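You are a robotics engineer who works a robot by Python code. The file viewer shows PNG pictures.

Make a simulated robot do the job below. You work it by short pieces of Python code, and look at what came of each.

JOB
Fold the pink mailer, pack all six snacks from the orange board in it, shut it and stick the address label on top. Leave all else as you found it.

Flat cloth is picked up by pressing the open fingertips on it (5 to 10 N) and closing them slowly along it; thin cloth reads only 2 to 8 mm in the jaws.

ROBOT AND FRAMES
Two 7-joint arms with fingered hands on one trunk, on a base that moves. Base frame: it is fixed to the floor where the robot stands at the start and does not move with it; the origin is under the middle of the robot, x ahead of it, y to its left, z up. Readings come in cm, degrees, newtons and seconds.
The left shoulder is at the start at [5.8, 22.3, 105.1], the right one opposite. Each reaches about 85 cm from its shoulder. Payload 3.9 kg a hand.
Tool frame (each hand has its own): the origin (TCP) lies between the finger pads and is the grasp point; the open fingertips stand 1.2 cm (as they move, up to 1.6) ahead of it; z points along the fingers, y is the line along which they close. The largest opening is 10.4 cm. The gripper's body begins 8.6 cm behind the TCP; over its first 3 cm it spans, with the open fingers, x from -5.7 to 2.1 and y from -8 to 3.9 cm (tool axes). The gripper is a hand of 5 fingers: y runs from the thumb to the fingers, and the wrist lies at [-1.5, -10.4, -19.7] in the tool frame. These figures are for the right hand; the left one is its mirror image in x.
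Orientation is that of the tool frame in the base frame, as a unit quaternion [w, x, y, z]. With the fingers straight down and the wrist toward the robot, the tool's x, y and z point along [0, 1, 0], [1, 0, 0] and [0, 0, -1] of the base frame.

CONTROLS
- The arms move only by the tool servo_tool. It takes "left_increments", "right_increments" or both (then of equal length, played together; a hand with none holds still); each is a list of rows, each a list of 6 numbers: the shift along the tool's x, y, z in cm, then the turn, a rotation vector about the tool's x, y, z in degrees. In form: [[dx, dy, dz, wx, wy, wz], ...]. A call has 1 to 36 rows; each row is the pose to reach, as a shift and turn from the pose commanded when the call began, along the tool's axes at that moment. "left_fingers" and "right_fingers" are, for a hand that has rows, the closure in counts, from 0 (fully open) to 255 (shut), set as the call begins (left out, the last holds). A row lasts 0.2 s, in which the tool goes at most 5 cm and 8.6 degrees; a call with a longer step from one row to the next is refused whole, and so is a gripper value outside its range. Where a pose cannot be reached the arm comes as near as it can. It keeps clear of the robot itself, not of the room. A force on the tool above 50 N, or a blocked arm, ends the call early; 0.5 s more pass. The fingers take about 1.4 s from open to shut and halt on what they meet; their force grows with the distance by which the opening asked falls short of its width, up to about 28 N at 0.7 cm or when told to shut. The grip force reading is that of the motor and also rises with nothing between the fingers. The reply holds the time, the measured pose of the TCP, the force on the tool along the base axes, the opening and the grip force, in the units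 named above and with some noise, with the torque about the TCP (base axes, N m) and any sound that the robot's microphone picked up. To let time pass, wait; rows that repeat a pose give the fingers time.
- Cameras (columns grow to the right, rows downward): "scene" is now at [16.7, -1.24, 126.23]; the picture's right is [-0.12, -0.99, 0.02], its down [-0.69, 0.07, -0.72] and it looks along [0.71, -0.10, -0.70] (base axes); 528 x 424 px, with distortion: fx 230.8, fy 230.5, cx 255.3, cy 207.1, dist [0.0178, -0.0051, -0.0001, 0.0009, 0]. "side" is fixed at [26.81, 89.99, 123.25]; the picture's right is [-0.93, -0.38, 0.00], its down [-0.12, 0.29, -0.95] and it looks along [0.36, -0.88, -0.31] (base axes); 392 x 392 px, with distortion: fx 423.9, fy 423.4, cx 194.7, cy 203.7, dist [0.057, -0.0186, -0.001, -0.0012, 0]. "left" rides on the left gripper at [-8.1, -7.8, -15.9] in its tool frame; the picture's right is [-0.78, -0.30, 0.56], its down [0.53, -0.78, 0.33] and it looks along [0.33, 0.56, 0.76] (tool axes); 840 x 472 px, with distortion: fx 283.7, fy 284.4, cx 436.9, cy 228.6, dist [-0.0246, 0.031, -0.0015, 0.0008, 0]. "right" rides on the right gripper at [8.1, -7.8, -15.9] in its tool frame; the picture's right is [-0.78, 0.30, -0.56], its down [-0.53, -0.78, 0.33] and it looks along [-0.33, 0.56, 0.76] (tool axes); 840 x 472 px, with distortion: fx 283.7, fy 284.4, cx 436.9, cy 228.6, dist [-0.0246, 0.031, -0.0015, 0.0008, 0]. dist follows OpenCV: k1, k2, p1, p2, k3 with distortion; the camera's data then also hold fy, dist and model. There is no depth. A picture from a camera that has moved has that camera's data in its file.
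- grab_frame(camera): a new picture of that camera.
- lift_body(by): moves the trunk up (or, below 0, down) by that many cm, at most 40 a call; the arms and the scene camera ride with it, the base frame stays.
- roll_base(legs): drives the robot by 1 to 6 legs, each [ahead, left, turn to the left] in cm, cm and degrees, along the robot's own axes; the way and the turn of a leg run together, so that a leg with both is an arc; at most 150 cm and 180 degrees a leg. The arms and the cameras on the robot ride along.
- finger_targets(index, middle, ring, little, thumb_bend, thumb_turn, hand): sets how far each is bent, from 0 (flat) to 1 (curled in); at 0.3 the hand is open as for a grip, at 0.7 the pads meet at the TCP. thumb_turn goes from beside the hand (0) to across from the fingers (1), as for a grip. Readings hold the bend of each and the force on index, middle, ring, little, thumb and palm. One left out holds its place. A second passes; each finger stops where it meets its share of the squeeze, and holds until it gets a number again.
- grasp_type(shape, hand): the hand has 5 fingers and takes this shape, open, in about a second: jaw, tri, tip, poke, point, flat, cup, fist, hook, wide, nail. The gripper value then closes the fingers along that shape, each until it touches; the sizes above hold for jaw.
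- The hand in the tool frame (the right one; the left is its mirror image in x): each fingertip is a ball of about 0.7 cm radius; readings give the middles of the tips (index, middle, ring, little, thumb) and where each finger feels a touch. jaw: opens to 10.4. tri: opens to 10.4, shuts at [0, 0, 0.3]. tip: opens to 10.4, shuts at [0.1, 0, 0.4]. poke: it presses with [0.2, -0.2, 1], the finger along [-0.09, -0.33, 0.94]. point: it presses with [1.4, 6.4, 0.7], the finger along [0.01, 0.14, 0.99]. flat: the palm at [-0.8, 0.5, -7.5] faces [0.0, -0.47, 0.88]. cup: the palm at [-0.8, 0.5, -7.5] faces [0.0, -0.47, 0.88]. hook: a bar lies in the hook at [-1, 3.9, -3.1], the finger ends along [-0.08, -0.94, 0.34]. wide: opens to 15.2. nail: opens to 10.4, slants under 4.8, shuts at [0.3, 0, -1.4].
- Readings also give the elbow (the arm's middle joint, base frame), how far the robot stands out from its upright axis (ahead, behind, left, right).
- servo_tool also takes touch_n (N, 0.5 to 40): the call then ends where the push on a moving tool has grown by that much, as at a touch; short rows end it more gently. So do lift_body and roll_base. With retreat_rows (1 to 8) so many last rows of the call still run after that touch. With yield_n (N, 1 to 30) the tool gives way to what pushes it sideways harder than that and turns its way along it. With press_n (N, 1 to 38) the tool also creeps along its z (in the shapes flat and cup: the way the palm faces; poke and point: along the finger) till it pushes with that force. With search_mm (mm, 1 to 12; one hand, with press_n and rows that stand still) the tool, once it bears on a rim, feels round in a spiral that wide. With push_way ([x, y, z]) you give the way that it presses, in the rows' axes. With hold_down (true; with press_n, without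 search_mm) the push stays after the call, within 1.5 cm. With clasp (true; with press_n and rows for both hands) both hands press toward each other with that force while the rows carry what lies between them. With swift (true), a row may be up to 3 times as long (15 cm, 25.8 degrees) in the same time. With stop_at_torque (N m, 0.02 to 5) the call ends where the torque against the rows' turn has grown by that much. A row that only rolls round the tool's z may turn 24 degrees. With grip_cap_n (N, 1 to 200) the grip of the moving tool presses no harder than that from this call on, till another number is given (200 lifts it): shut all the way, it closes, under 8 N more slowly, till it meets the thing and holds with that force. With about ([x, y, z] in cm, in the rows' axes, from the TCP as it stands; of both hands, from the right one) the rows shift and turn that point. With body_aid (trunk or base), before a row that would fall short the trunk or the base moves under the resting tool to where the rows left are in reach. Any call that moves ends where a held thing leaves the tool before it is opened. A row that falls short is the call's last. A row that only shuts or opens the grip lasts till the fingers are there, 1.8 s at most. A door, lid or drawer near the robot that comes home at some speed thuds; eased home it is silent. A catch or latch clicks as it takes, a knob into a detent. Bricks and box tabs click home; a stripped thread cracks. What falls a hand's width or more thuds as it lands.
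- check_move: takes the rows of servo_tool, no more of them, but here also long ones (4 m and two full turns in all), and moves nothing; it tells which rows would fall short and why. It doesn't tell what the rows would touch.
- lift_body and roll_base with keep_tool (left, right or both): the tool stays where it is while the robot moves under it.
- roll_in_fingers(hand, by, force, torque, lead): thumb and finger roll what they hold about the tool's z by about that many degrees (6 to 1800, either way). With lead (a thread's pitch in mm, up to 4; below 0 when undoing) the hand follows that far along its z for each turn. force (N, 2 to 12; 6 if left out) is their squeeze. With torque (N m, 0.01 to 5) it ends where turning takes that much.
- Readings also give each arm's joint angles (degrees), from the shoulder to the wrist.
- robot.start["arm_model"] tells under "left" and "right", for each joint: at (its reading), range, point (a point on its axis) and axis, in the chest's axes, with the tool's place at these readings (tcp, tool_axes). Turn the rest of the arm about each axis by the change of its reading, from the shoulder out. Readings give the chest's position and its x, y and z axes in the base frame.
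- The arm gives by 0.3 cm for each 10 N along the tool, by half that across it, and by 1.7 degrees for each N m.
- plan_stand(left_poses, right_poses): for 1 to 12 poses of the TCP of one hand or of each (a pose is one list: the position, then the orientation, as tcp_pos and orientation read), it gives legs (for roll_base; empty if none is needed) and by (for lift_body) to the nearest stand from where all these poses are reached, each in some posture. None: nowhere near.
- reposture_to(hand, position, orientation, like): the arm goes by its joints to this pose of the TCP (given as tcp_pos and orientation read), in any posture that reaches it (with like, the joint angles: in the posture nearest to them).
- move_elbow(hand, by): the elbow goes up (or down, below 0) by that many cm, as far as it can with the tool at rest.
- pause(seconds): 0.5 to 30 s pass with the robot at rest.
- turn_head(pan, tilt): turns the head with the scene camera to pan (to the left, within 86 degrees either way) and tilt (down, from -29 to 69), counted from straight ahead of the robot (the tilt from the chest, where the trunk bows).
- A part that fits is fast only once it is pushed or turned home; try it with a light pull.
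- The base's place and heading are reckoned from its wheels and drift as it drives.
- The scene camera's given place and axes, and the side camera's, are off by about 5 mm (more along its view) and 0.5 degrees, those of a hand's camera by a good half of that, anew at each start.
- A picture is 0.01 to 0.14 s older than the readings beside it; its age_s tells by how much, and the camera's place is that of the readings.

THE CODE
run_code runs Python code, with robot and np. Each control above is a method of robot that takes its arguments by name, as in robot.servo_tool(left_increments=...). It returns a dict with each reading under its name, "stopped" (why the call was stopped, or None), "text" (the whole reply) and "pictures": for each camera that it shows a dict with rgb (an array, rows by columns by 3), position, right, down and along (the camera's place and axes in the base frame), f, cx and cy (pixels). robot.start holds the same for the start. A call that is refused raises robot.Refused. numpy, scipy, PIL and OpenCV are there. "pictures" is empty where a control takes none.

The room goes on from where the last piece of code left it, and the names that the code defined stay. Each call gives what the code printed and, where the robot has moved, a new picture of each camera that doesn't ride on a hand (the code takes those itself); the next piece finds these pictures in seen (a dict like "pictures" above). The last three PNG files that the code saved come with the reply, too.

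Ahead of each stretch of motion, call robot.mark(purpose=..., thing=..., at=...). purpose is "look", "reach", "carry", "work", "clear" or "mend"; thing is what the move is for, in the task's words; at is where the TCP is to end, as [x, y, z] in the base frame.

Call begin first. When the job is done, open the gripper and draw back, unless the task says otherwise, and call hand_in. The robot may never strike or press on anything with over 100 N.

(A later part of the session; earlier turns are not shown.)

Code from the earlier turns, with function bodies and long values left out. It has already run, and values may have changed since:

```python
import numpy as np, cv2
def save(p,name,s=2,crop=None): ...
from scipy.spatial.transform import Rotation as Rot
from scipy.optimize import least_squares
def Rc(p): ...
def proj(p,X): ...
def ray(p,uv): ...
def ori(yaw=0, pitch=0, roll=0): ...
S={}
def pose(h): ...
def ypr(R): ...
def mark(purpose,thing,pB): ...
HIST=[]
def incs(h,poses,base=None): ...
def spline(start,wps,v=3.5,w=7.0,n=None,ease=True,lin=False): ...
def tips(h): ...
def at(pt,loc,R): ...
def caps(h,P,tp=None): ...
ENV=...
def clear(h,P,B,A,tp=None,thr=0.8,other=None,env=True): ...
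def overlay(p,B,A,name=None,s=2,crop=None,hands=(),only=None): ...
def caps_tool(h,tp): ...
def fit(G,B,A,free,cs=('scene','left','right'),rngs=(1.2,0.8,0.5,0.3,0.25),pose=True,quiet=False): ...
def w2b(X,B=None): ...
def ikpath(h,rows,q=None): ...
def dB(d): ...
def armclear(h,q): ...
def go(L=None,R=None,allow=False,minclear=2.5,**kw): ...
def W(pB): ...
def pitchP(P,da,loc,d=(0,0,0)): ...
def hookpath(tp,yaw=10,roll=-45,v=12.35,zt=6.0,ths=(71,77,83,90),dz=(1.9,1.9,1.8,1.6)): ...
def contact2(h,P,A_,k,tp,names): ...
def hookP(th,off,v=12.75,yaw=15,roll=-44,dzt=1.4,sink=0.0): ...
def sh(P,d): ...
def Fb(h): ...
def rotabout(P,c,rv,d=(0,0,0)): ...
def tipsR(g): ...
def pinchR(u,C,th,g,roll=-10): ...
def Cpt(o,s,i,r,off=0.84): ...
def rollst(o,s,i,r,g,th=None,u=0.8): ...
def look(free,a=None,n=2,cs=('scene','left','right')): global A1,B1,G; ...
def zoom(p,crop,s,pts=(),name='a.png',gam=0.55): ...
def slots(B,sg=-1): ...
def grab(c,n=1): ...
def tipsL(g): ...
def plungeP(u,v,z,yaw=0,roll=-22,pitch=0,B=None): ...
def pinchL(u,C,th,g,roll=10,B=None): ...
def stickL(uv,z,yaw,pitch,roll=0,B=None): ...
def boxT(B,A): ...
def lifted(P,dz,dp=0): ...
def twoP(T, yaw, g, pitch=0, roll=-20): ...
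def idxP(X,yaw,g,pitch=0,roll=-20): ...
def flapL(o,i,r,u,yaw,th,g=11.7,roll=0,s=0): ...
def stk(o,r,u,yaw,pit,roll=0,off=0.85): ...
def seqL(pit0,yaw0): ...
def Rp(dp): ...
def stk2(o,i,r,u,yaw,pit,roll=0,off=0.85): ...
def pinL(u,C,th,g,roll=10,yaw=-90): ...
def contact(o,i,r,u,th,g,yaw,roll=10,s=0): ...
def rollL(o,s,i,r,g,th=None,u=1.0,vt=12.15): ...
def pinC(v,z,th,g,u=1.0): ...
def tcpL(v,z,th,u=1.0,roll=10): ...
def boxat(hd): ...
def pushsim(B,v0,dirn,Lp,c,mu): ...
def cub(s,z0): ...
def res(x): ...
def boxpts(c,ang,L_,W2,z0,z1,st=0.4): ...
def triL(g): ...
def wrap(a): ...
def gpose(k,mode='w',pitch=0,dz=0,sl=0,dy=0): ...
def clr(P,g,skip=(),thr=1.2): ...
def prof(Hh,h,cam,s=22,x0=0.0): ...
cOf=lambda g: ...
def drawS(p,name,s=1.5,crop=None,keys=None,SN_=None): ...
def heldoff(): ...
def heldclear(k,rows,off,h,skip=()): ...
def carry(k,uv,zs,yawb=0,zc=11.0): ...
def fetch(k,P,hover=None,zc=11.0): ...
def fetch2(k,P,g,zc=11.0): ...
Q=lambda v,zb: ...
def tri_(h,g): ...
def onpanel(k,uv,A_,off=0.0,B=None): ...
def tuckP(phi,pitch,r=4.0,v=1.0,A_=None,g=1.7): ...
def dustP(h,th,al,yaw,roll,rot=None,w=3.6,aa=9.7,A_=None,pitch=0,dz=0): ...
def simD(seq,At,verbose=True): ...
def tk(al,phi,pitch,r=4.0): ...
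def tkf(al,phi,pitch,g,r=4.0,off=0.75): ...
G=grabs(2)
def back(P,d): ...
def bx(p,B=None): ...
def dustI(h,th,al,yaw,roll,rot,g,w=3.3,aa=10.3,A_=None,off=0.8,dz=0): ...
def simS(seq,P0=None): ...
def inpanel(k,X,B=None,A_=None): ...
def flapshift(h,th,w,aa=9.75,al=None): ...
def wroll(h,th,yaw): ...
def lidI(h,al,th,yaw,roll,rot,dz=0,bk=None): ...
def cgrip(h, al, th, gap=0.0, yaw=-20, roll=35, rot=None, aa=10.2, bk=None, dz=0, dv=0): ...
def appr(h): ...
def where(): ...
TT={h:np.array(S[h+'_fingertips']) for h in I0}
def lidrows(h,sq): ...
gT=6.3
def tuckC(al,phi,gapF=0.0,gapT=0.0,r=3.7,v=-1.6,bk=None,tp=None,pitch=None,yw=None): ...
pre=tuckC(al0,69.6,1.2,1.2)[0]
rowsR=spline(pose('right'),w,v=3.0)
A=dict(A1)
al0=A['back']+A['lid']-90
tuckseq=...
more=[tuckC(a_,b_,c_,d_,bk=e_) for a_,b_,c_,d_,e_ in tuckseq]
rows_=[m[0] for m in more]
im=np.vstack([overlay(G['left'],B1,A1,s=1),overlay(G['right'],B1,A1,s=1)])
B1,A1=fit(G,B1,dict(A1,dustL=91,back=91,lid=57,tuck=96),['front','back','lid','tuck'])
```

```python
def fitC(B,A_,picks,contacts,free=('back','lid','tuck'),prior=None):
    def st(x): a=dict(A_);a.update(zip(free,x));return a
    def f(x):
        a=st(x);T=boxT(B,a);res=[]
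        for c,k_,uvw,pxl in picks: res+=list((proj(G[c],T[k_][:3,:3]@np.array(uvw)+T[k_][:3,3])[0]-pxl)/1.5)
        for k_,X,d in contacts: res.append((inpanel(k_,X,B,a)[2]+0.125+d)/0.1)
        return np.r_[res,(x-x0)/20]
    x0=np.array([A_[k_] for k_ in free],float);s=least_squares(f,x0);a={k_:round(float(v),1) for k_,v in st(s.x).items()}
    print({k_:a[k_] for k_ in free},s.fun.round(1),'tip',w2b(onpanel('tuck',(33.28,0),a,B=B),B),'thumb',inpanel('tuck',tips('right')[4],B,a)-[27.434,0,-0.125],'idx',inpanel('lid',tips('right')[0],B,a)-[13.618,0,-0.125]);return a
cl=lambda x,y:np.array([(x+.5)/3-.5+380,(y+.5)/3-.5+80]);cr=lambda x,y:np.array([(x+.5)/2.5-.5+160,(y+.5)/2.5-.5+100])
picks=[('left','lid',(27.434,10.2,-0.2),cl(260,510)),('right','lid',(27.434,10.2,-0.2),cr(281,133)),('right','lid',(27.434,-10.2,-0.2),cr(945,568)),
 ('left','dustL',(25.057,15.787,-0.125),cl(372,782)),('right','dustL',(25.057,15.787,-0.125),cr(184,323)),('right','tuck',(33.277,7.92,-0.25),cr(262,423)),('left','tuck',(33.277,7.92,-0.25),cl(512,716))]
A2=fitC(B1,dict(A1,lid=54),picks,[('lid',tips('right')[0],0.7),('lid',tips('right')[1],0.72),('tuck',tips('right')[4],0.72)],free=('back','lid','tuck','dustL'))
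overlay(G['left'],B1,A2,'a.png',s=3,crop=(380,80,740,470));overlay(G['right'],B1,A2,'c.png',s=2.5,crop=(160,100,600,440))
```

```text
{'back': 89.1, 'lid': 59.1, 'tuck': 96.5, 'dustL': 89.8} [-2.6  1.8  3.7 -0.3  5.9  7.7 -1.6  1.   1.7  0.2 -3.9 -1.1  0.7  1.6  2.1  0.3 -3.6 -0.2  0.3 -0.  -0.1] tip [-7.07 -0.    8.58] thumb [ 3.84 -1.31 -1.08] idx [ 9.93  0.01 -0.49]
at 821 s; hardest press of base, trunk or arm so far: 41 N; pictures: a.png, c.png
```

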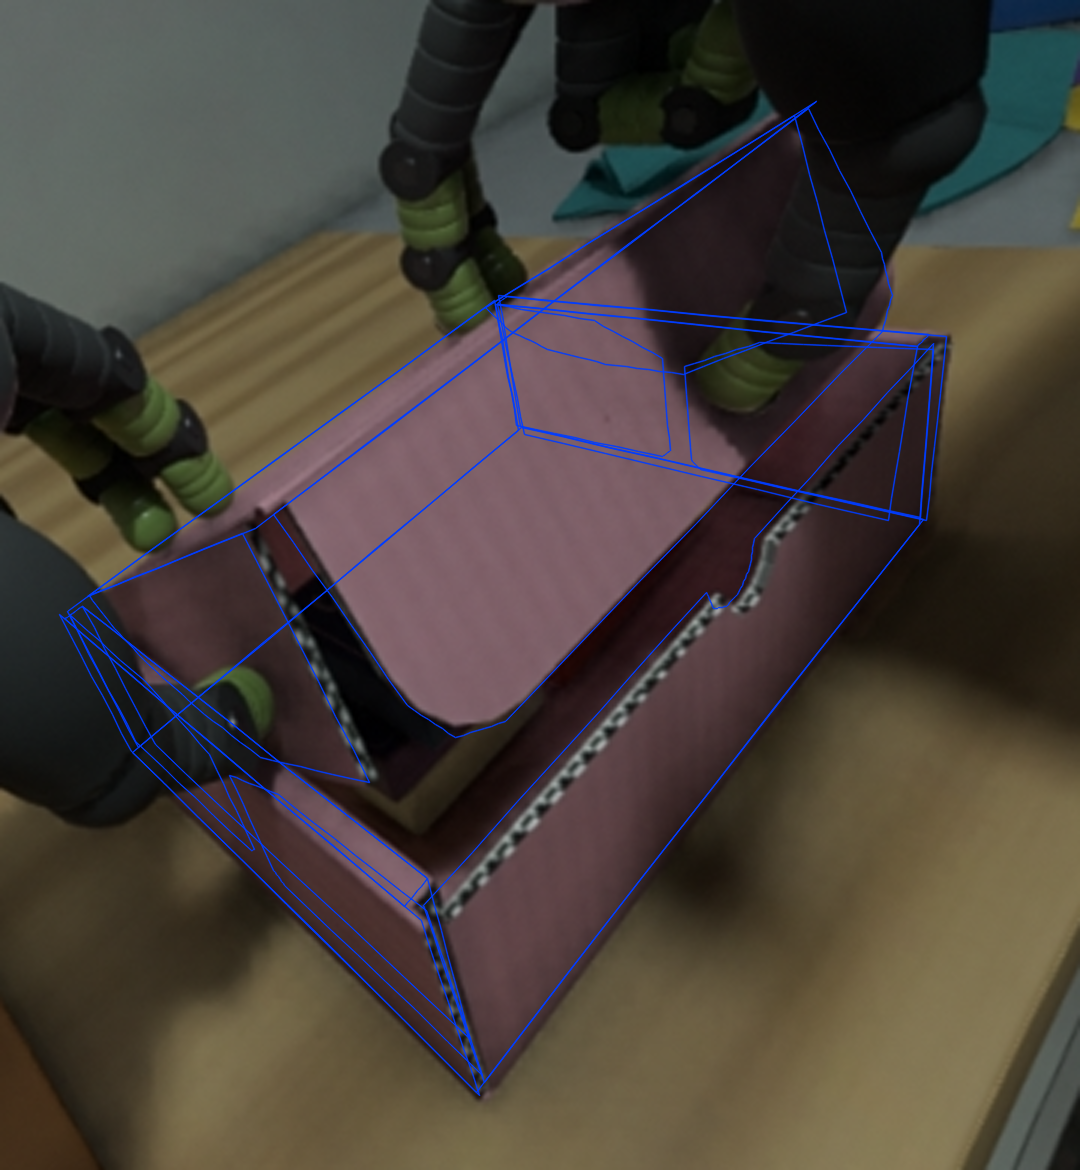

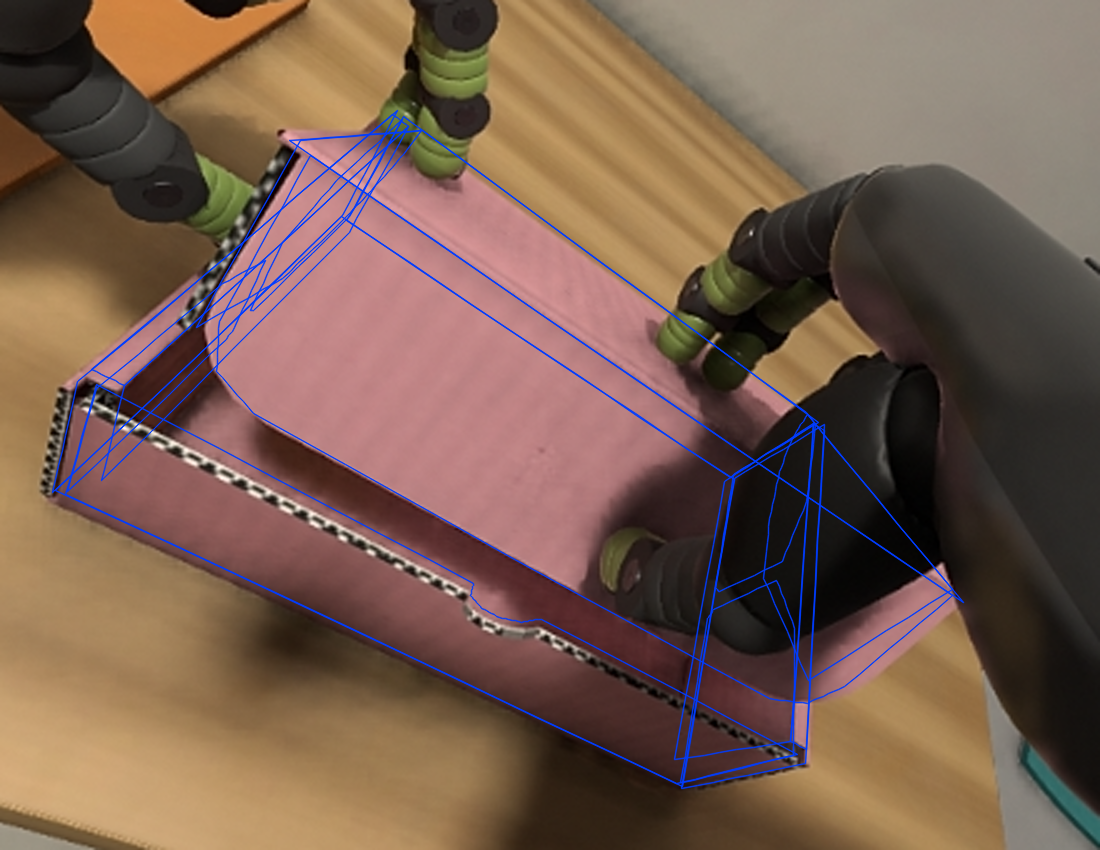

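```python
BP=B1.copy();A=dict(A2,back=90,lid=57.8,tuck=94.5,dustL=90,dustR=90,front=90);YW=ypr(pose('right')[1])[0]-BP[2]
TR=np.array(S['right_fingertips']);print(TR,inpanel('tuck',tips('right')[4])-[27.434,0,-0.125],inpanel('lid',tips('right')[[0,1]])-[13.618,0,-0.125],w2b(pose('right')[0]),ypr(pose('right')[1]))
for g in (5.6,5.2,4.9):
    tp=TR.copy();tp[[0,1],1]-=(6.3-g)/2;tp[4,1]+=(6.3-g)/2-0.1
    for r_ in (3.7,3.3):
        P,a=tuckC(61.5,111,-0.1,0,r=r_,v=-1.3,tp=tp);print(g,r_,w2b(P[0]),ypr(P[1]),(inpanel('lid',P[0]+P[1]@tp[0],A_=a)-[13.618,0,-0.125]),w2b(onpanel('tuck',(33.28,0),a)),incs('right',[P]))
```

```text
[[ 0.88  3.1   0.48]
 [-0.98  3.26  0.42]
 [-2.48 -0.6  -5.56]
 [-3.6  -0.8  -6.26]
 [-0.15 -3.47  0.24]] [ 3.94 -1.31 -0.84] [[ 9.85  0.01 -0.48]
 [ 9.71 -1.84 -0.68]] [-3.91 -1.01 11.97] [ 2.63 14.76  0.01]
5.6 3.7 [-3.47 -1.02 11.08] [ 2.63 23.63  0.  ] [ 9.5  -0.02 -0.64] [-5.84  0.    7.35] [[-0.029, 0.192, 0.968, -8.872, -0.013, -0.005]]
5.6 3.3 [-3.29 -1.01 11.21] [ 2.63 18.36  0.  ] [ 9.24 -0.01 -0.64] [-5.84  0.    7.35] [[-0.032, 0.398, 0.889, -3.602, -0.013, -0.004]]
5.2 3.7 [-3.8  -1.03 11.24] [ 2.63 28.94  0.  ] [10.16 -0.04 -0.64] [-5.84  0.    7.35] [[-0.029, -0.083, 0.729, -14.178, -0.013, -0.005]]
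5.2 3.3 [-3.58 -1.03 11.36] [ 2.63 22.72  0.  ] [ 9.82 -0.03 -0.64] [-5.84  0.    7.35] [[-0.031, 0.157, 0.675, -7.963, -0.013, -0.004]]
4.9 3.7 [-4.08 -1.05 11.38] [ 2.63 34.03  0.  ] [10.71 -0.06 -0.64] [-5.84  0.    7.35] [[-0.029, -0.322, 0.528, -19.268, -0.013, -0.006]]
4.9 3.3 [-3.82 -1.04 11.47] [ 2.63 26.72  0.  ] [10.3  -0.05 -0.64] [-5.84  0.    7.35] [[-0.031, -0.043, 0.501, -11.963, -0.013, -0.005]]
at 821 s; hardest press of base, trunk or arm so far: 41 N; pictures: none, as the robot has not moved
```

```python
g=5.2;tp=TR.copy();tp[[0,1],1]-=(6.3-g)/2;tp[4,1]+=(6.3-g)/2-0.1
P,a=tuckC(61.5,111,-0.1,0,r=3.45,v=-1.3,tp=tp)
mark('work','tuck flap of the pink mailer',P[0])
r=go(R=spline(pose('right'),[P],n=3,ease=False),rf=cOf(g),allow=True)
print(P[0]-pose('right')[0])
look(['front','back','lid','tuck'],a=dict(a,lid=a['lid']+0.5))
print('tip',w2b(onpanel('tuck',(33.28,0),A1,B=B1),B1),inpanel('tuck',tips('right')[4],B1,A1)-[27.434,0,-0.125])
overlay(G['left'],B1,A1,'a.png',s=3,crop=(380,80,740,470));overlay(G['right'],B1,A1,'c.png',s=2.5,crop=(160,100,600,440));where()
```

```text
t 821.8 stopped: None
   left_touch : [None, None, None, None, [-0.39, -2.33, 0.67]]
   right_touch : [[0.91, 2.25, 0.7], [-0.67, 2.31, 0.87], None, None, [-0.12, -2.23, 0.57]]
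   hardest press of base, trunk or arm so far : 41 N
   stops so far : 1
  left B [ 56.28 -17.5   10.58] ypr [-38.36  31.29 -20.03] F [-0.15  1.16  0.1 ] gap 3.57 ff [0.0, 0.1, 0.0, 0.0, 1.1, 0.1] q [ 50.  40. -56. 110.  44. -35.  39.]
  right B [ 53.45 -28.56  11.28] ypr [ 2.66 24.99  0.23] F [-1.45 -1.01  3.4 ] gap 4.22 ff [1.5, 1.5, 0.1, 0.0, 3.9, 0.0] q [ 85.  39. -96. 127.  16. -84.  93.]
  elbow right [ 33.26 -60.89  28.28] (18.7, 'grey')
[ 0.01 -0.08  0.03]
fit [ 57.07 -27.72   0.29] {'front': 90.7, 'back': 93.6, 'lid': 54.3, 'tuck': 112.0} [('scene', 132, 132, 0.98), ('left', 212, 220, 0.91), ('right', 222, 226, 0.89)] med 0.32
L [[0.71, 8.39, 11.68], [-2.63, 11.07, 9.02]] [0.0, 0.1, 0.0, 0.0, 1.1, 0.1] [-0.15  1.16  0.1 ]
R [[-1.1, 0.16, 12.05], [-0.9, -1.6, 12.0], [-6.06, -1.05, 9.87]] [1.5, 1.5, 0.1, 0.0, 3.9, 0.0] [-1.45 -1.01  3.4 ] [[0.89, 2.65, 0.39], [-0.88, 2.75, 0.48], [-2.52, -0.63, -5.94], [-3.71, -0.7, -6.45], [-0.13, -2.81, 0.25]]
tip [-6.07 -0.    8.13] [ 4.13 -1.05 -0.3 ]
left fingers on lid [[7.88, 8.39, -1.02], [6.7, 9.59, -1.18]] thumb on flap [ 9.3   2.89 -0.74]
right fingers on lid [[9.61, 0.16, -0.37], [9.41, -1.6, -0.43]] thumb on flap [12.65 -3.99  9.27]
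at 822 s; hardest press of base, trunk or arm so far: 41 N; pictures: scene, side, a.png, c.png
```

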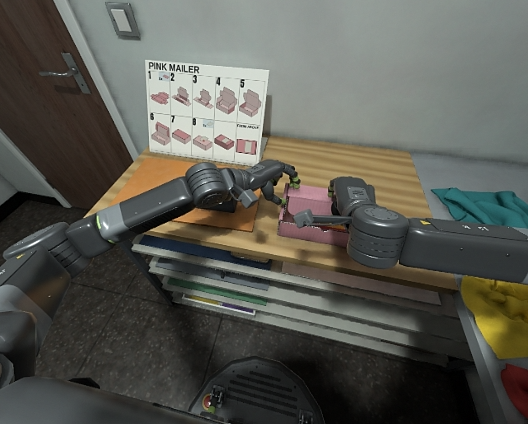

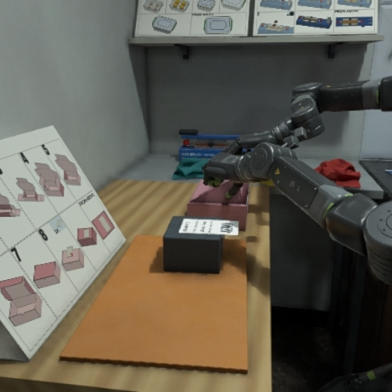

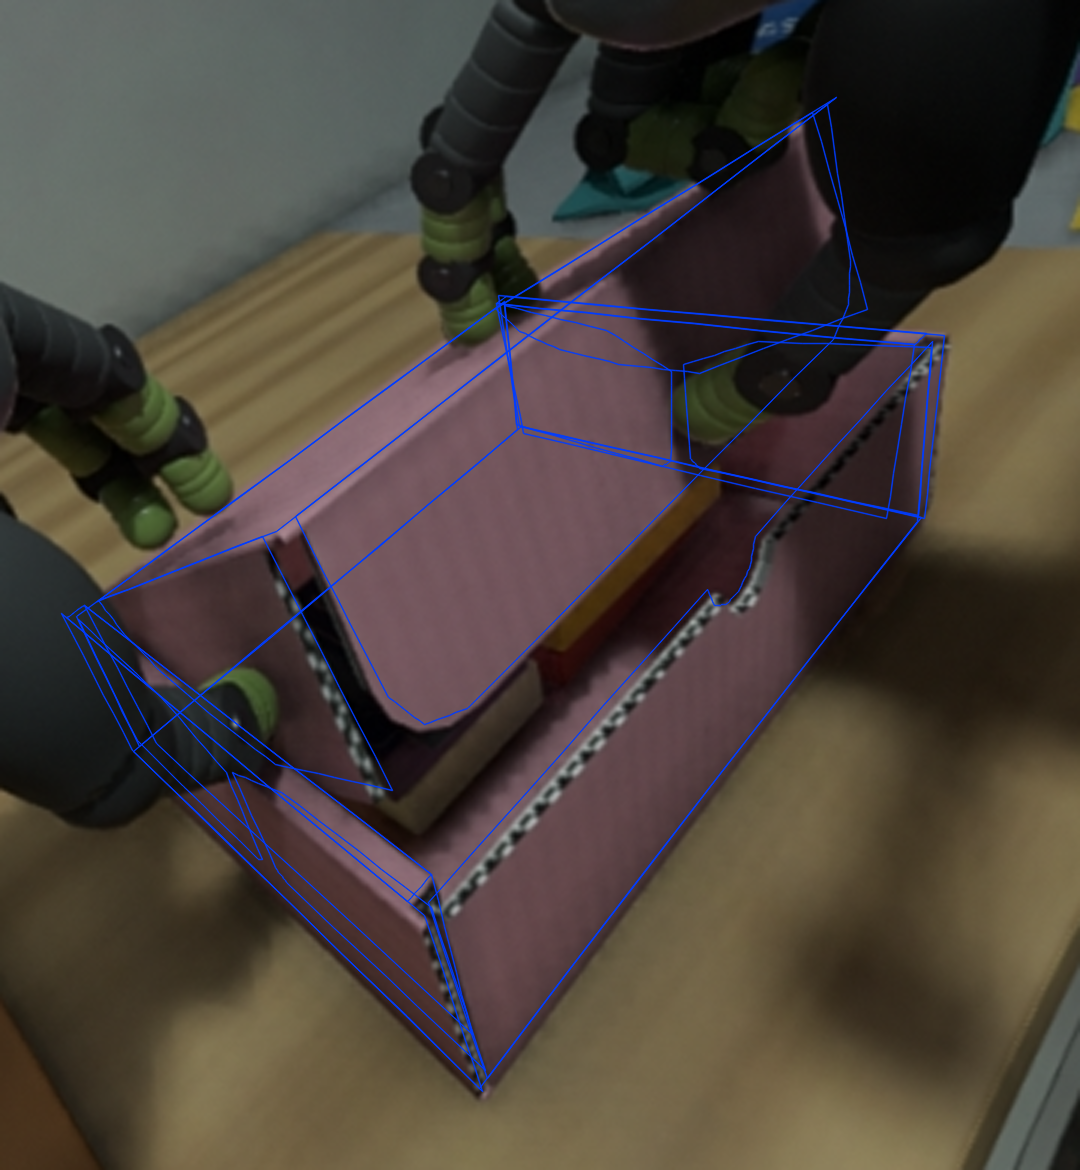

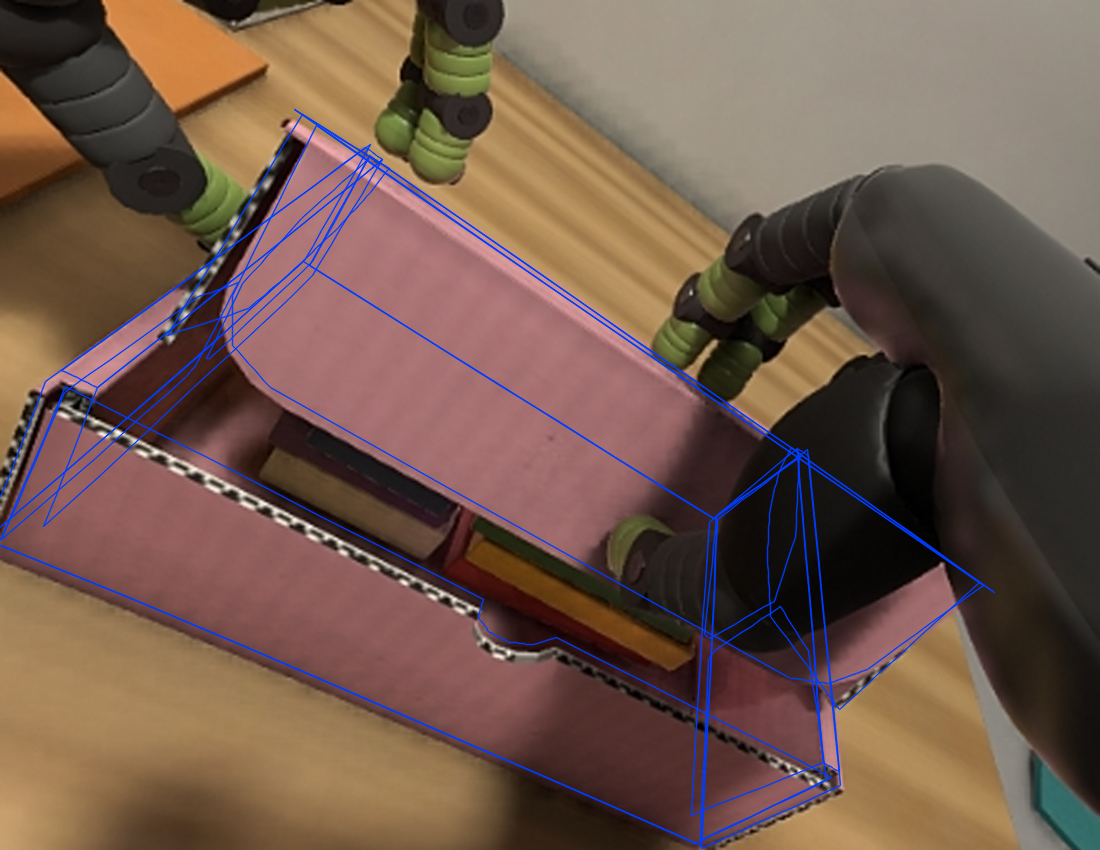

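```python
LB=np.array([[61.84,7.15,7.9],[62.26,-0.6,7.9],[50.63,-1.33,7.9],[50.28,6.58,7.9]])
ims=[]
for i,Gh in enumerate(HIST[-12:]):
    for c in ('left','right'):
        p=Gh[c];Xc=(LB-p['position'])@Rc(p).T
        if (Xc[:,2]>3).all():
            uv=proj(p,LB)
            if (uv[:,0]>-20).all() and (uv[:,0]<860).all() and (uv[:,1]>-20).all() and (uv[:,1]<490).all(): print(i-12,c,uv.round().tolist(),p['position'].round(1))
print(robot.start['arm_model']['left'].keys() if isinstance(robot.start['arm_model']['left'],dict) else robot.start['arm_model']['left'])
print([j['range'] for j in robot.start['arm_model']['left']['joints']] if 'joints' in robot.start['arm_model']['left'] else '')
```

```text
-10 left [[268.0, 228.0], [323.0, 258.0], [227.0, 367.0], [163.0, 321.0]] [ 55.  -17.5  33.8]
-9 left [[271.0, 209.0], [323.0, 236.0], [233.0, 332.0], [174.0, 291.0]] [ 53.2 -19.6  33.9]
-8 left [[175.0, 300.0], [263.0, 296.0], [213.0, 455.0], [67.0, 479.0]] [ 51.6 -16.   34.2]
-7 left [[246.0, 308.0], [309.0, 282.0], [309.0, 405.0], [225.0, 436.0]] [ 46.1 -18.9  31.4]
-6 right [[165.0, 143.0], [200.0, 164.0], [100.0, 227.0], [60.0, 197.0]] [ 57.6 -42.7  34.4]
-5 right [[179.0, 121.0], [216.0, 142.0], [90.0, 173.0], [42.0, 141.0]] [ 46.5 -42.   29.3]
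-4 right [[180.0, 96.0], [220.0, 119.0], [73.0, 109.0], [12.0, 72.0]] [ 39.9 -41.5  21.9]
dict_keys(['at', 'range', 'point', 'axis', 'slides', 'tcp', 'tool_axes'])
at 822 s; hardest press of base, trunk or arm so far: 41 N; pictures: none, as the robot has not moved
```

```python
print(robot.start['arm_model']['left']['range'])
pts=[(LB,(255,0,0))]
zoom(HIST[-6]['right'],(30,110,250,270),5,pts,'a.png',0.7)
zoom(HIST[-5]['right'],(20,100,250,240),5,pts,'b.png',0.7)
zoom(HIST[-4]['right'],(0,50,250,220),4,pts,'c.png',0.7)
```

```text
[[-66.0, 170.0], [-23.0, 147.0], [-147.0, 147.0], [2.0, 144.0], [-164.0, 164.0], [-115.0, 115.0], [-172.0, 172.0]]
at 822 s; hardest press of base, trunk or arm so far: 41 N; pictures: a.png, b.png, c.png
```

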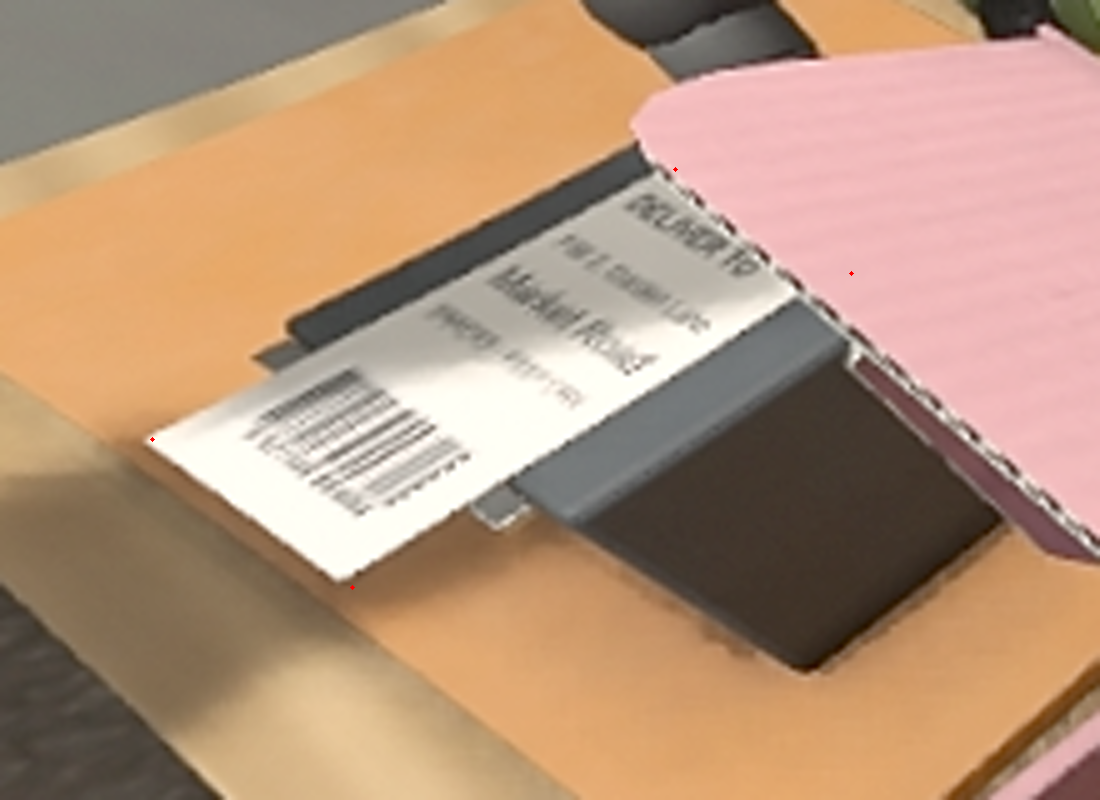

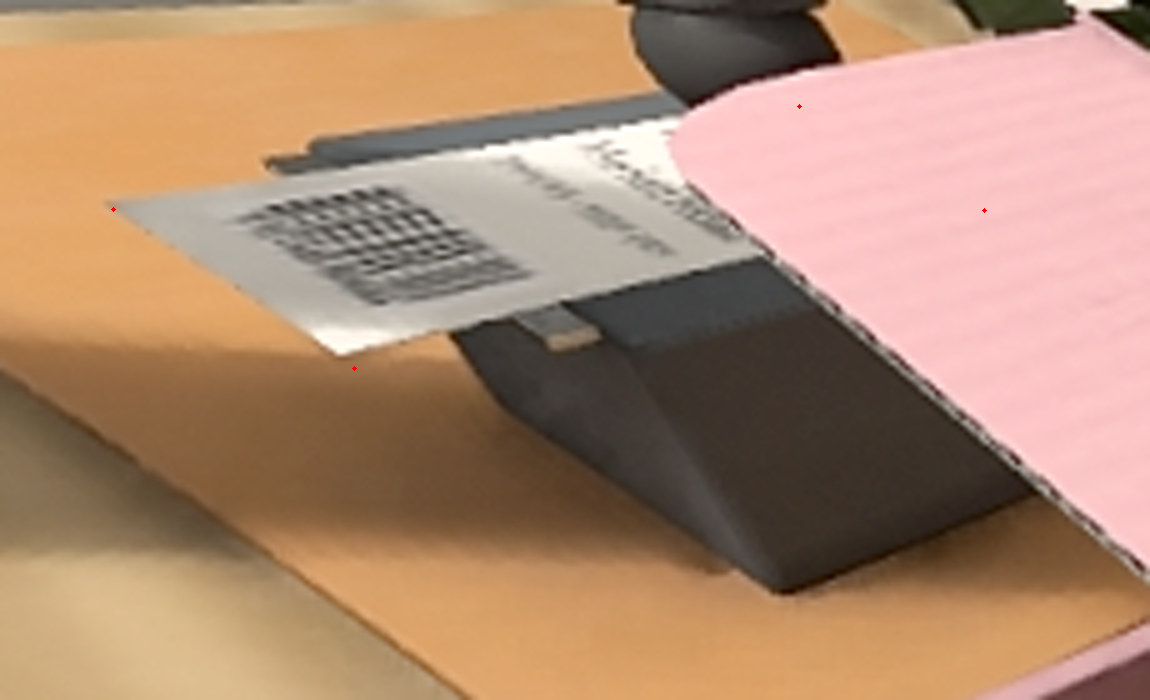

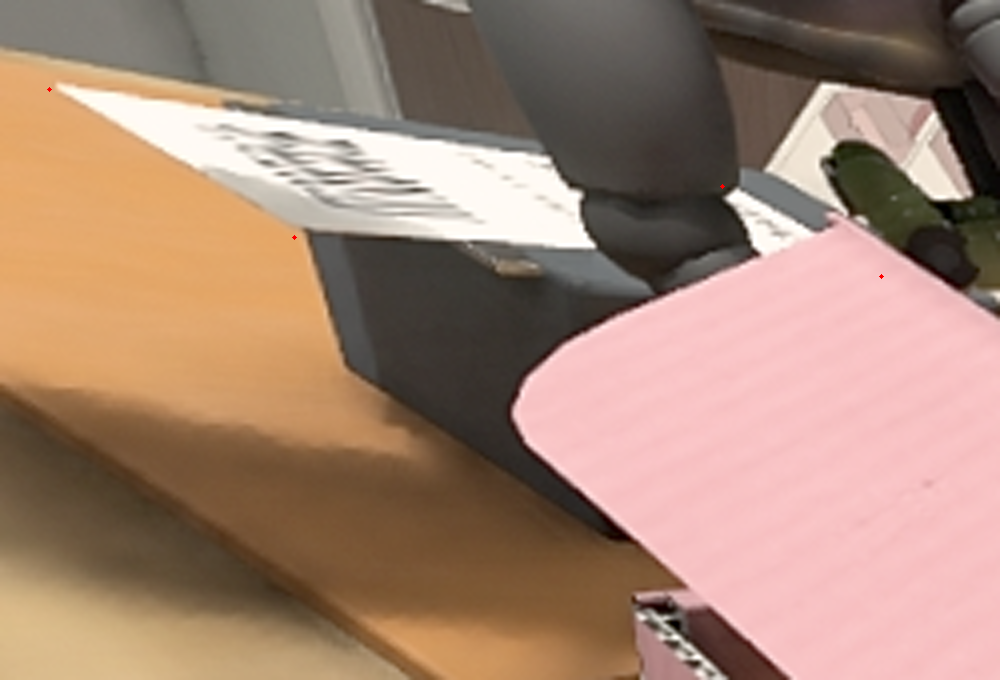

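```python
def cp(x,y,s,x0,y0): return np.array([(x+.5)/s-.5+x0,(y+.5)/s-.5+y0])
def tri2(obs):
    Am=np.zeros((3,3));b=np.zeros(3);rs=[]
    for p,uv in obs:
        d=ray(p,uv);d=np.array(d[-1] if isinstance(d,tuple) else d).ravel();d=d/np.linalg.norm(d);M=np.eye(3)-np.outer(d,d);Am+=M;b+=M@p['position'];rs.append((M,p['position']))
    X=np.linalg.solve(Am,b);return X.round(2),[round(float(np.linalg.norm(M@(X-o))),2) for M,o in rs]
H6,H5,H4=HIST[-6]['right'],HIST[-5]['right'],HIST[-4]['right']
print('near left',tri2([(H6,cp(145,439,5,30,110)),(H5,cp(105,203,5,20,100)),(H4,cp(53,85,4,0,50))]))
print('near right',tri2([(H6,cp(338,582,5,30,110)),(H5,cp(338,356,5,20,100)),(H4,cp(298,229,4,0,50))]))
print('plate right front',tri2([(H6,cp(493,522,5,30,110)),(H5,cp(553,340,5,20,100)),(H4,cp(503,262,4,0,50))]))
zoom(HIST[-10]['left'],(140,200,350,390),5,pts,'a.png',0.7)
zoom(HIST[-7]['left'],(200,260,350,460),5,pts,'b.png',0.7)
for yaw in (3,-10,-25):
  for pitch in (65,75,85):
    P=(np.array([51.5,2.7,8.0]),ori(yaw,pitch,0));o=ikpath('left',spline(pose('left'),[(np.array([49,-8,13.]),ori(-20,50,-10)),P]));q,ep,er,pt=o[-1]
    print(yaw,pitch,np.round(q),round(ep,1),round(er,1),armclear('left',q),pt[3].round(),pt[5].round())
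```

```text
near left (array([50.26,  6.27,  8.13]), [0.01, 0.05, 0.04])
near right (array([50.61, -1.44,  8.19]), [0.02, 0.07, 0.08])
plate right front (array([53.19, -2.32,  8.17]), [0.08, 0.05, 0.07])
3 65 [-11.  18. -11. 123. -71. -22.  81.] 0.0 0.0 (10.8, 'bench') [ 1. 13.  1.] [29.  3.  7.]
3 75 [-10. -20.  16. 115. -66.  25.  55.] 0.0 0.0 (9.1, 'bench') [ 2. -8.  1.] [30.  3.  3.]
3 85 [ -7. -22.  21. 107. -48.  39.  37.] 0.0 0.0 (7.5, 'bench') [ 3. -9.  1.] [31.  3. -1.]
-10 65 [-12.  22.  -3. 121. -54.  -4.  74.] 0.0 0.0 (10.2, 'bench') [ 1. 14.  2.] [30.  8.  7.]
-10 75 [-10.  -2.  11. 114. -57.  23.  64.] 0.0 0.0 (8.4, 'bench') [ 1.  2. -0.] [30.  8.  3.]
-10 85 [ -7. -10.  18. 105. -47.  40.  50.] 0.0 0.0 (6.9, 'bench') [ 3. -2. -0.] [32.  8. -1.]
-25 65 [ -9.  32.  -2. 115. -37.  11.  70.] 0.0 0.0 (8.4, 'bench') [ 2. 20.  4.] [32. 13.  7.]
-25 75 [ -8.  17.   6. 108. -40.  29.  64.] 0.0 0.0 (6.4, 'bench') [ 2. 12.  1.] [32. 13.  3.]
-25 85 [ -5.   7.  12. 100. -37.  44.  57.] 0.0 0.0 (4.9, 'bench') [ 4.  7. -1.] [34. 13. -1.]
at 822 s; hardest press of base, trunk or arm so far: 41 N; pictures: a.png, b.png
```

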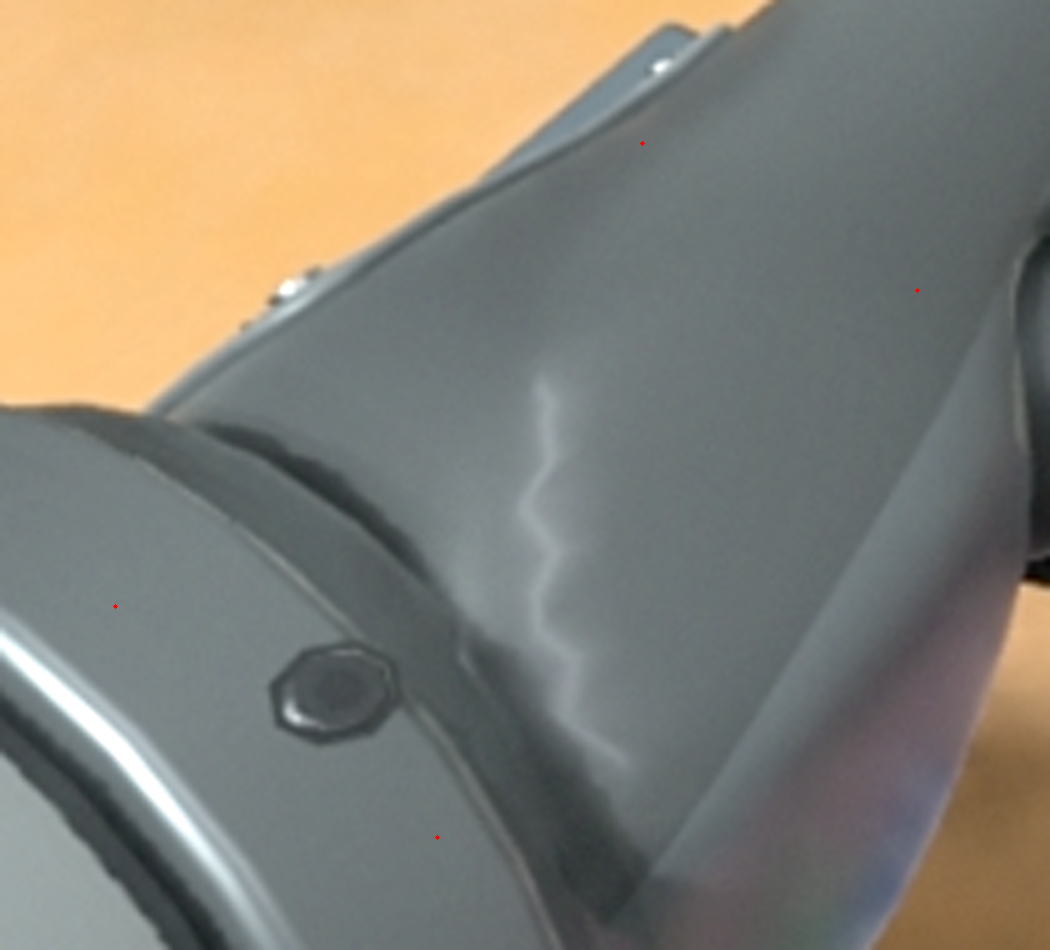

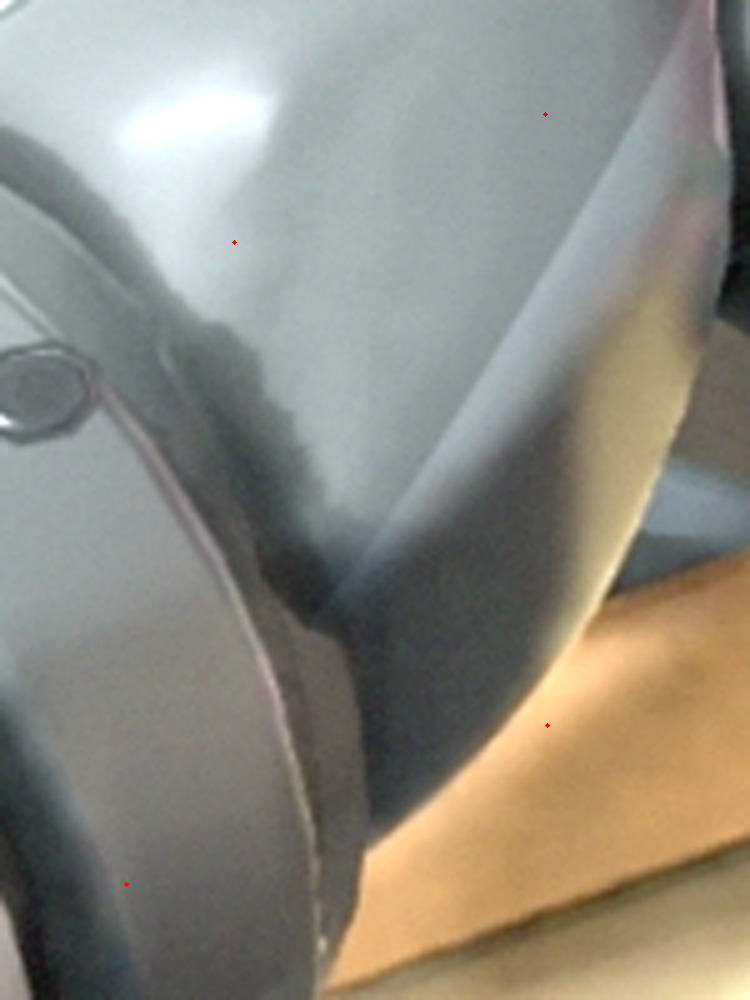

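```python
BP=B1.copy();A=dict(A1,back=89.5,lid=61.0,tuck=112);YW=ypr(pose('right')[1])[0]-BP[2];TR=np.array(S['right_fingertips'])
print(inpanel('tuck',tips('right')[4])-[27.434,0,-0.125],inpanel('lid',tips('right')[[0,1]])-[13.618,0,-0.125],w2b(onpanel('tuck',(33.28,0),A)))
def hingerot(P,d,A_=None):
    T=boxT(BP,A if A_ is None else A_)['lid'];c=T[:3,:3]@np.array([13.618,0,0])+T[:3,3];Rr=Rot.from_rotvec(-T[:3,1]*np.radians(d)).as_matrix();return (c+Rr@(P[0]-c),Rr@P[1])
rowsR=[hingerot(pose('right'),d) for d in (1.2,3.5,6,8.3,9.5)]
for P,d in zip(rowsR,(1.2,3.5,6,8.3,9.5)):
    a=dict(A,lid=A['lid']+d);print(w2b(P[0]+P[1]@TR[4]),ypr(P[1]).round(),w2b(onpanel('tuck',(33.28,0),a)),clear('right',P,BP,a,tp=TR,thr=0.9))
NL,NR=np.array([50.26,6.27,8.15]),np.array([50.61,-1.44,8.15]);ev=(NL-NR)/np.linalg.norm(NL-NR);eu=np.cross(ev,[0,0,1]);lyaw=np.degrees(np.arctan2(eu[1],eu[0]));print(lyaw)
ENV['label']=np.array([NR+ev*b_+eu*a_ for a_ in np.linspace(0,11.65,24) for b_ in np.linspace(0,7.75,16)]+[NR+ev*b_+eu*a_-[0,0,0.15] for a_ in (2.6,3.2) for b_ in np.linspace(-1,8.7,20)])
GP=at((NL+NR)/2+1.25*eu,[0,0,0.33],ori(lyaw-18,82,0));preL=(GP[0]-4.5*np.array([np.cos(np.radians(lyaw-10)),np.sin(np.radians(lyaw-10)),0])+[0,0,0.2],GP[1])
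p0,R0=pose('left')
wl=[(p0+dB([0,1.8,0.9]),R0),(np.array([51.5,-11.0,12.8]),ori(-30,46,-12)),(np.array([46.8,-3,10.8]),ori(-21,68,-3)),preL]
rowsL=spline(pose('left'),wl,v=3.5,w=7.8)
for P,(q,ep,er,pts) in zip(rowsL,ikpath('left',rowsL)):
    print(P[0].round(1),ypr(P[1]).round(),np.round(q),round(ep,1),armclear('left',q),pts[3].round(),clear('left',P,BP,A,tp=TT['left'],thr=1.5,other=caps('right',rowsR[-1])))
print(clear('left',GP,BP,A,tp=triL(4.9),thr=2.5),[(n,a.round(1).tolist(),b.round(1).tolist(),r) for n,a,b,r in caps_tool('left',triL(1.4))])
print(robot.check_move(left_increments=incs('left',rowsL+[GP]))['text'])
```

```text
[ 3.61 -1.05 -0.69] [[ 9.97  0.16 -0.56]
 [ 9.77 -1.6  -0.62]] [-5.67  0.    7.56]
[-6.13 -1.05  9.59] [ 3. 26.  0.] [-5.69 -0.    7.29] {'lid:index2': -0.3, 'tuck:thumb2': -0.26, 'lid:middle2': -0.23}
[-6.24 -1.05  9.05] [ 3. 28.  0.] [-5.71  0.    6.77] {'lid:index2': -0.3, 'tuck:thumb2': -0.26, 'lid:middle2': -0.23}
[-6.34 -1.05  8.46] [ 3. 31. -0.] [-5.71 -0.    6.2 ] {'lid:index2': -0.3, 'tuck:thumb2': -0.26, 'lid:middle2': -0.23}
[-6.41 -1.05  7.91] [ 3. 33. -0.] [-5.68 -0.    5.68] {'lid:index2': -0.3, 'tuck:thumb2': -0.26, 'lid:middle2': -0.23, 'front:thumb2': 0.62}
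[-6.43 -1.05  7.62] [ 3. 34. -0.] [-5.66 -0.    5.41] {'lid:index2': -0.3, 'tuck:thumb2': -0.26, 'lid:middle2': -0.23, 'front:thumb2': 0.36}
2.599191267661494
[ 56.3 -16.   11.3] [-38.  31. -20.] [ 52.  42. -56. 110.  48. -34.  38.] 0.0 (8.6, 'disp') [26. 23. 16.] {'lid:index2': 1.11, 'lid:middle2': 1.27, 'dustL:index2': 1.27, 'dustL:middle2': 1.32, 'dustL:thumb2': 1.45}
[ 55.4 -14.   12.1] [-36.  36. -17.] [ 45.  45. -51. 116.  35. -33.  44.] 0.0 (9.5, 'disp') [23. 25. 15.] {}
[ 53.2 -12.4  12.6] [-33.  41. -14.] [ 34.  46. -44. 124.  19. -35.  51.] 0.0 (11.4, 'disp') [20. 25. 12.] {}
[ 51.3 -10.7  12.8] [-30.  47. -12.] [ 22.  45. -37. 129.   5. -34.  55.] 0.0 (13.3, 'disp') [16. 25. 10.] {}
[49.5 -8.7 12.5] [-27.  53.  -9.] [  9.  44. -29. 132.  -9. -28.  58.] 0.0 (14.9, 'disp') [11. 24.  8.] {}
[47.9 -6.4 11.9] [-25.  59.  -6.] [ -4.  38. -20. 132. -22. -18.  59.] 0.0 (14.7, 'bench') [ 5. 22.  6.] {}
[46.9 -4.  11.1] [-22.  65.  -4.] [-14.  28. -10. 130. -32.  -5.  59.] 0.0 (14.2, 'bench') [-0. 18.  4.] {}
[46.8 -1.4 10.2] [-19.  72.  -2.] [-18.  16.  -0. 125. -37.  11.  57.] 0.0 (13.0, 'bench') [-3. 12.  2.] {}
[46.8  1.6  9.1] [-17.  79.  -1.] [-18.   7.   8. 117. -36.  27.  51.] 0.0 (11.8, 'bench') [-3.  7.  1.] {}
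[46.9  3.1  8.4] [-15.  82.   0.] [-17.   4.  12. 113. -34.  34.  48.] 0.0 (11.4, 'bench') [-3.  5.  0.] {}
{'disp:thumb2': 1.46, 'label:thumb2': 1.59, 'label:middle2': 1.65, 'label:index2': 1.66, 'label:ring2': 2.0, 'disp:middle2': 2.36, 'label:little1': 2.46} [('index1', [-1.2, 2.3, -7.4], [-1.0, 3.0, -2.9], 0.9), ('index2', [-1.0, 3.0, -2.9], [-0.8, 0.7, 0.5], 0.75), ('middle1', [0.9, 2.9, -7.8], [0.9, 3.4, -3.0], 0.9), ('middle2', [0.9, 3.4, -3.0], [0.9, 0.7, 0.5], 0.75), ('ring1', [2.9, 2.6, -7.7], [2.7, 2.9, -3.1], 0.9), ('ring2', [2.7, 2.9, -3.1], [2.5, -0.7, -5.4], 0.75), ('little1', [4.7, 1.8, -8.0], [4.1, 2.1, -4.2], 0.9), ('little2', [4.1, 2.1, -4.2], [3.7, -0.8, -6.2], 0.75), ('thumb1', [-0.0, -3.0, -8.5], [-0.0, -2.7, -3.9], 1.4), ('thumb2', [-0.0, -2.7, -3.9], [0.0, -0.7, 0.3], 0.85), ('palm', [-0.6, 1.8, -8.4], [-0.0, -4.0, -11.9], 1.8), ('palm', [1.7, 1.8, -8.4], [1.5, -4.0, -11.9], 1.8), ('palm', [4.1, 1.8, -8.4], [3.0, -4.0, -11.9], 1.8), ('flange', [1.5, -6.3, -14.3], [1.5, -10.4, -19.7], 3.5), ('wrist', [1.5, -10.4, -19.7], [1.5, -10.4, -19.7], 4.6), ('cam', [-8.5, -8.4, -16.8], [-8.5, -8.4, -16.8], 2.7), ('arm', [-1.0, -7.5, -15.8], [-8.5, -8.4, -16.8], 0.9)]
every row is in reach
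left fingertips at the last pose, as now bent (base frame): [[50.3, 12.5, 94.5], [50.4, 14.2, 94.6], [44.2, 16.2, 92.3], [43.5, 17.4, 92.2], [49.6, 13.6, 89.6]]
at 822 s; hardest press of base, trunk or arm so far: 41 N; pictures: scene, side
```

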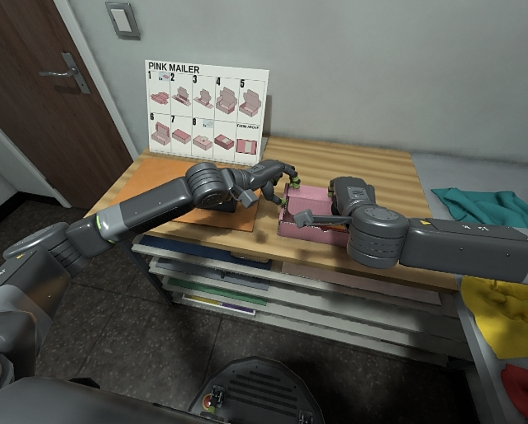

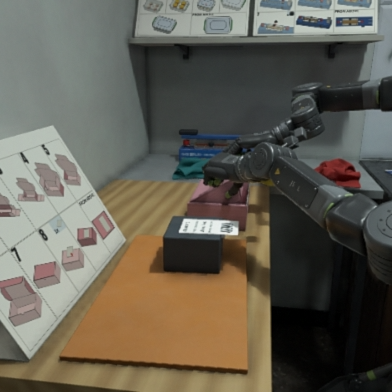

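```python
mark('work','lid and tuck flap of the pink mailer',rowsR[-1][0])
r=go(L=rowsL,R=rowsR,allow=True)
print(rowsR[-1][0]-pose('right')[0])
look(['front','back','lid','tuck'],a=dict(A,lid=A['lid']+9.5),cs=('scene','right'))
print('tip',w2b(onpanel('tuck',(33.28,0),A1,B=B1),B1),inpanel('tuck',tips('right')[4],B1,A1)-[27.434,0,-0.125])
save(G['right'],'c.png',s=2.5,crop=(100,100,600,470));zoom(G['left'],(0,0,840,472),1.4,[(np.array([NL,NR,NL+11.65*eu,NR+11.65*eu]),(255,0,0))],'a.png',0.8)
```

```text
t 825.1 stopped: None
   right_touch : [[0.89, 2.17, 0.74], [-0.56, 2.39, 1.02], None, None, [-0.17, -2.21, 0.65]]
   hardest press of base, trunk or arm so far : 41 N
   stops so far : 1
  left B [46.95  3.12  8.2 ] ypr [-15.43  82.2   -0.09] F [-0.1   0.02 -0.1 ] gap 3.58 ff [0.0, 0.1, 0.0, 0.0, 0.1, 0.0] q [-17.   6.  10. 112. -28.  34.  43.]
  right B [ 52.79 -28.69   9.28] ypr [ 2.77 34.81 -0.34] F [0.11 1.41 2.  ] gap 3.99 ff [2.6, 2.7, 0.0, 0.0, 3.3, 0.0] q [  79.   38. -102.  128.   -4.  -87.   98.]
  elbow left [-2.92  6.17  1.02] (11.4, 'bench')
  elbow right [ 32.62 -60.79  25.23] (15.8, 'grey')
[0.03 0.13 0.14]
fit [ 57.17 -27.73   0.17] {'front': 91.2, 'back': 93.0, 'lid': 65.3, 'tuck': 110.0} [('scene', 183, 183, 0.99), ('right', 176, 184, 0.9)] med 0.22
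L [[-9.62, 29.86, 10.51], [-10.26, 30.91, 5.57]] [0.0, 0.1, 0.0, 0.0, 0.1, 0.0] [-0.1   0.02 -0.1 ]
R [[-2.03, 0.06, 10.47], [-1.88, -1.61, 10.53], [-6.43, -1.25, 7.65]] [2.6, 2.7, 0.0, 0.0, 3.3, 0.0] [0.11 1.41 2.  ] [[0.89, 2.65, 0.39], [-0.78, 2.74, 0.39], [-2.48, -0.61, -6.15], [-3.59, -0.68, -6.7], [-0.2, -2.62, 0.17]]
tip [-6.29 -0.    5.79] [ 4.   -1.25 -0.2 ]
at 825 s; hardest press of base, trunk or arm so far: 41 N; pictures: scene, side, c.png, a.png
```

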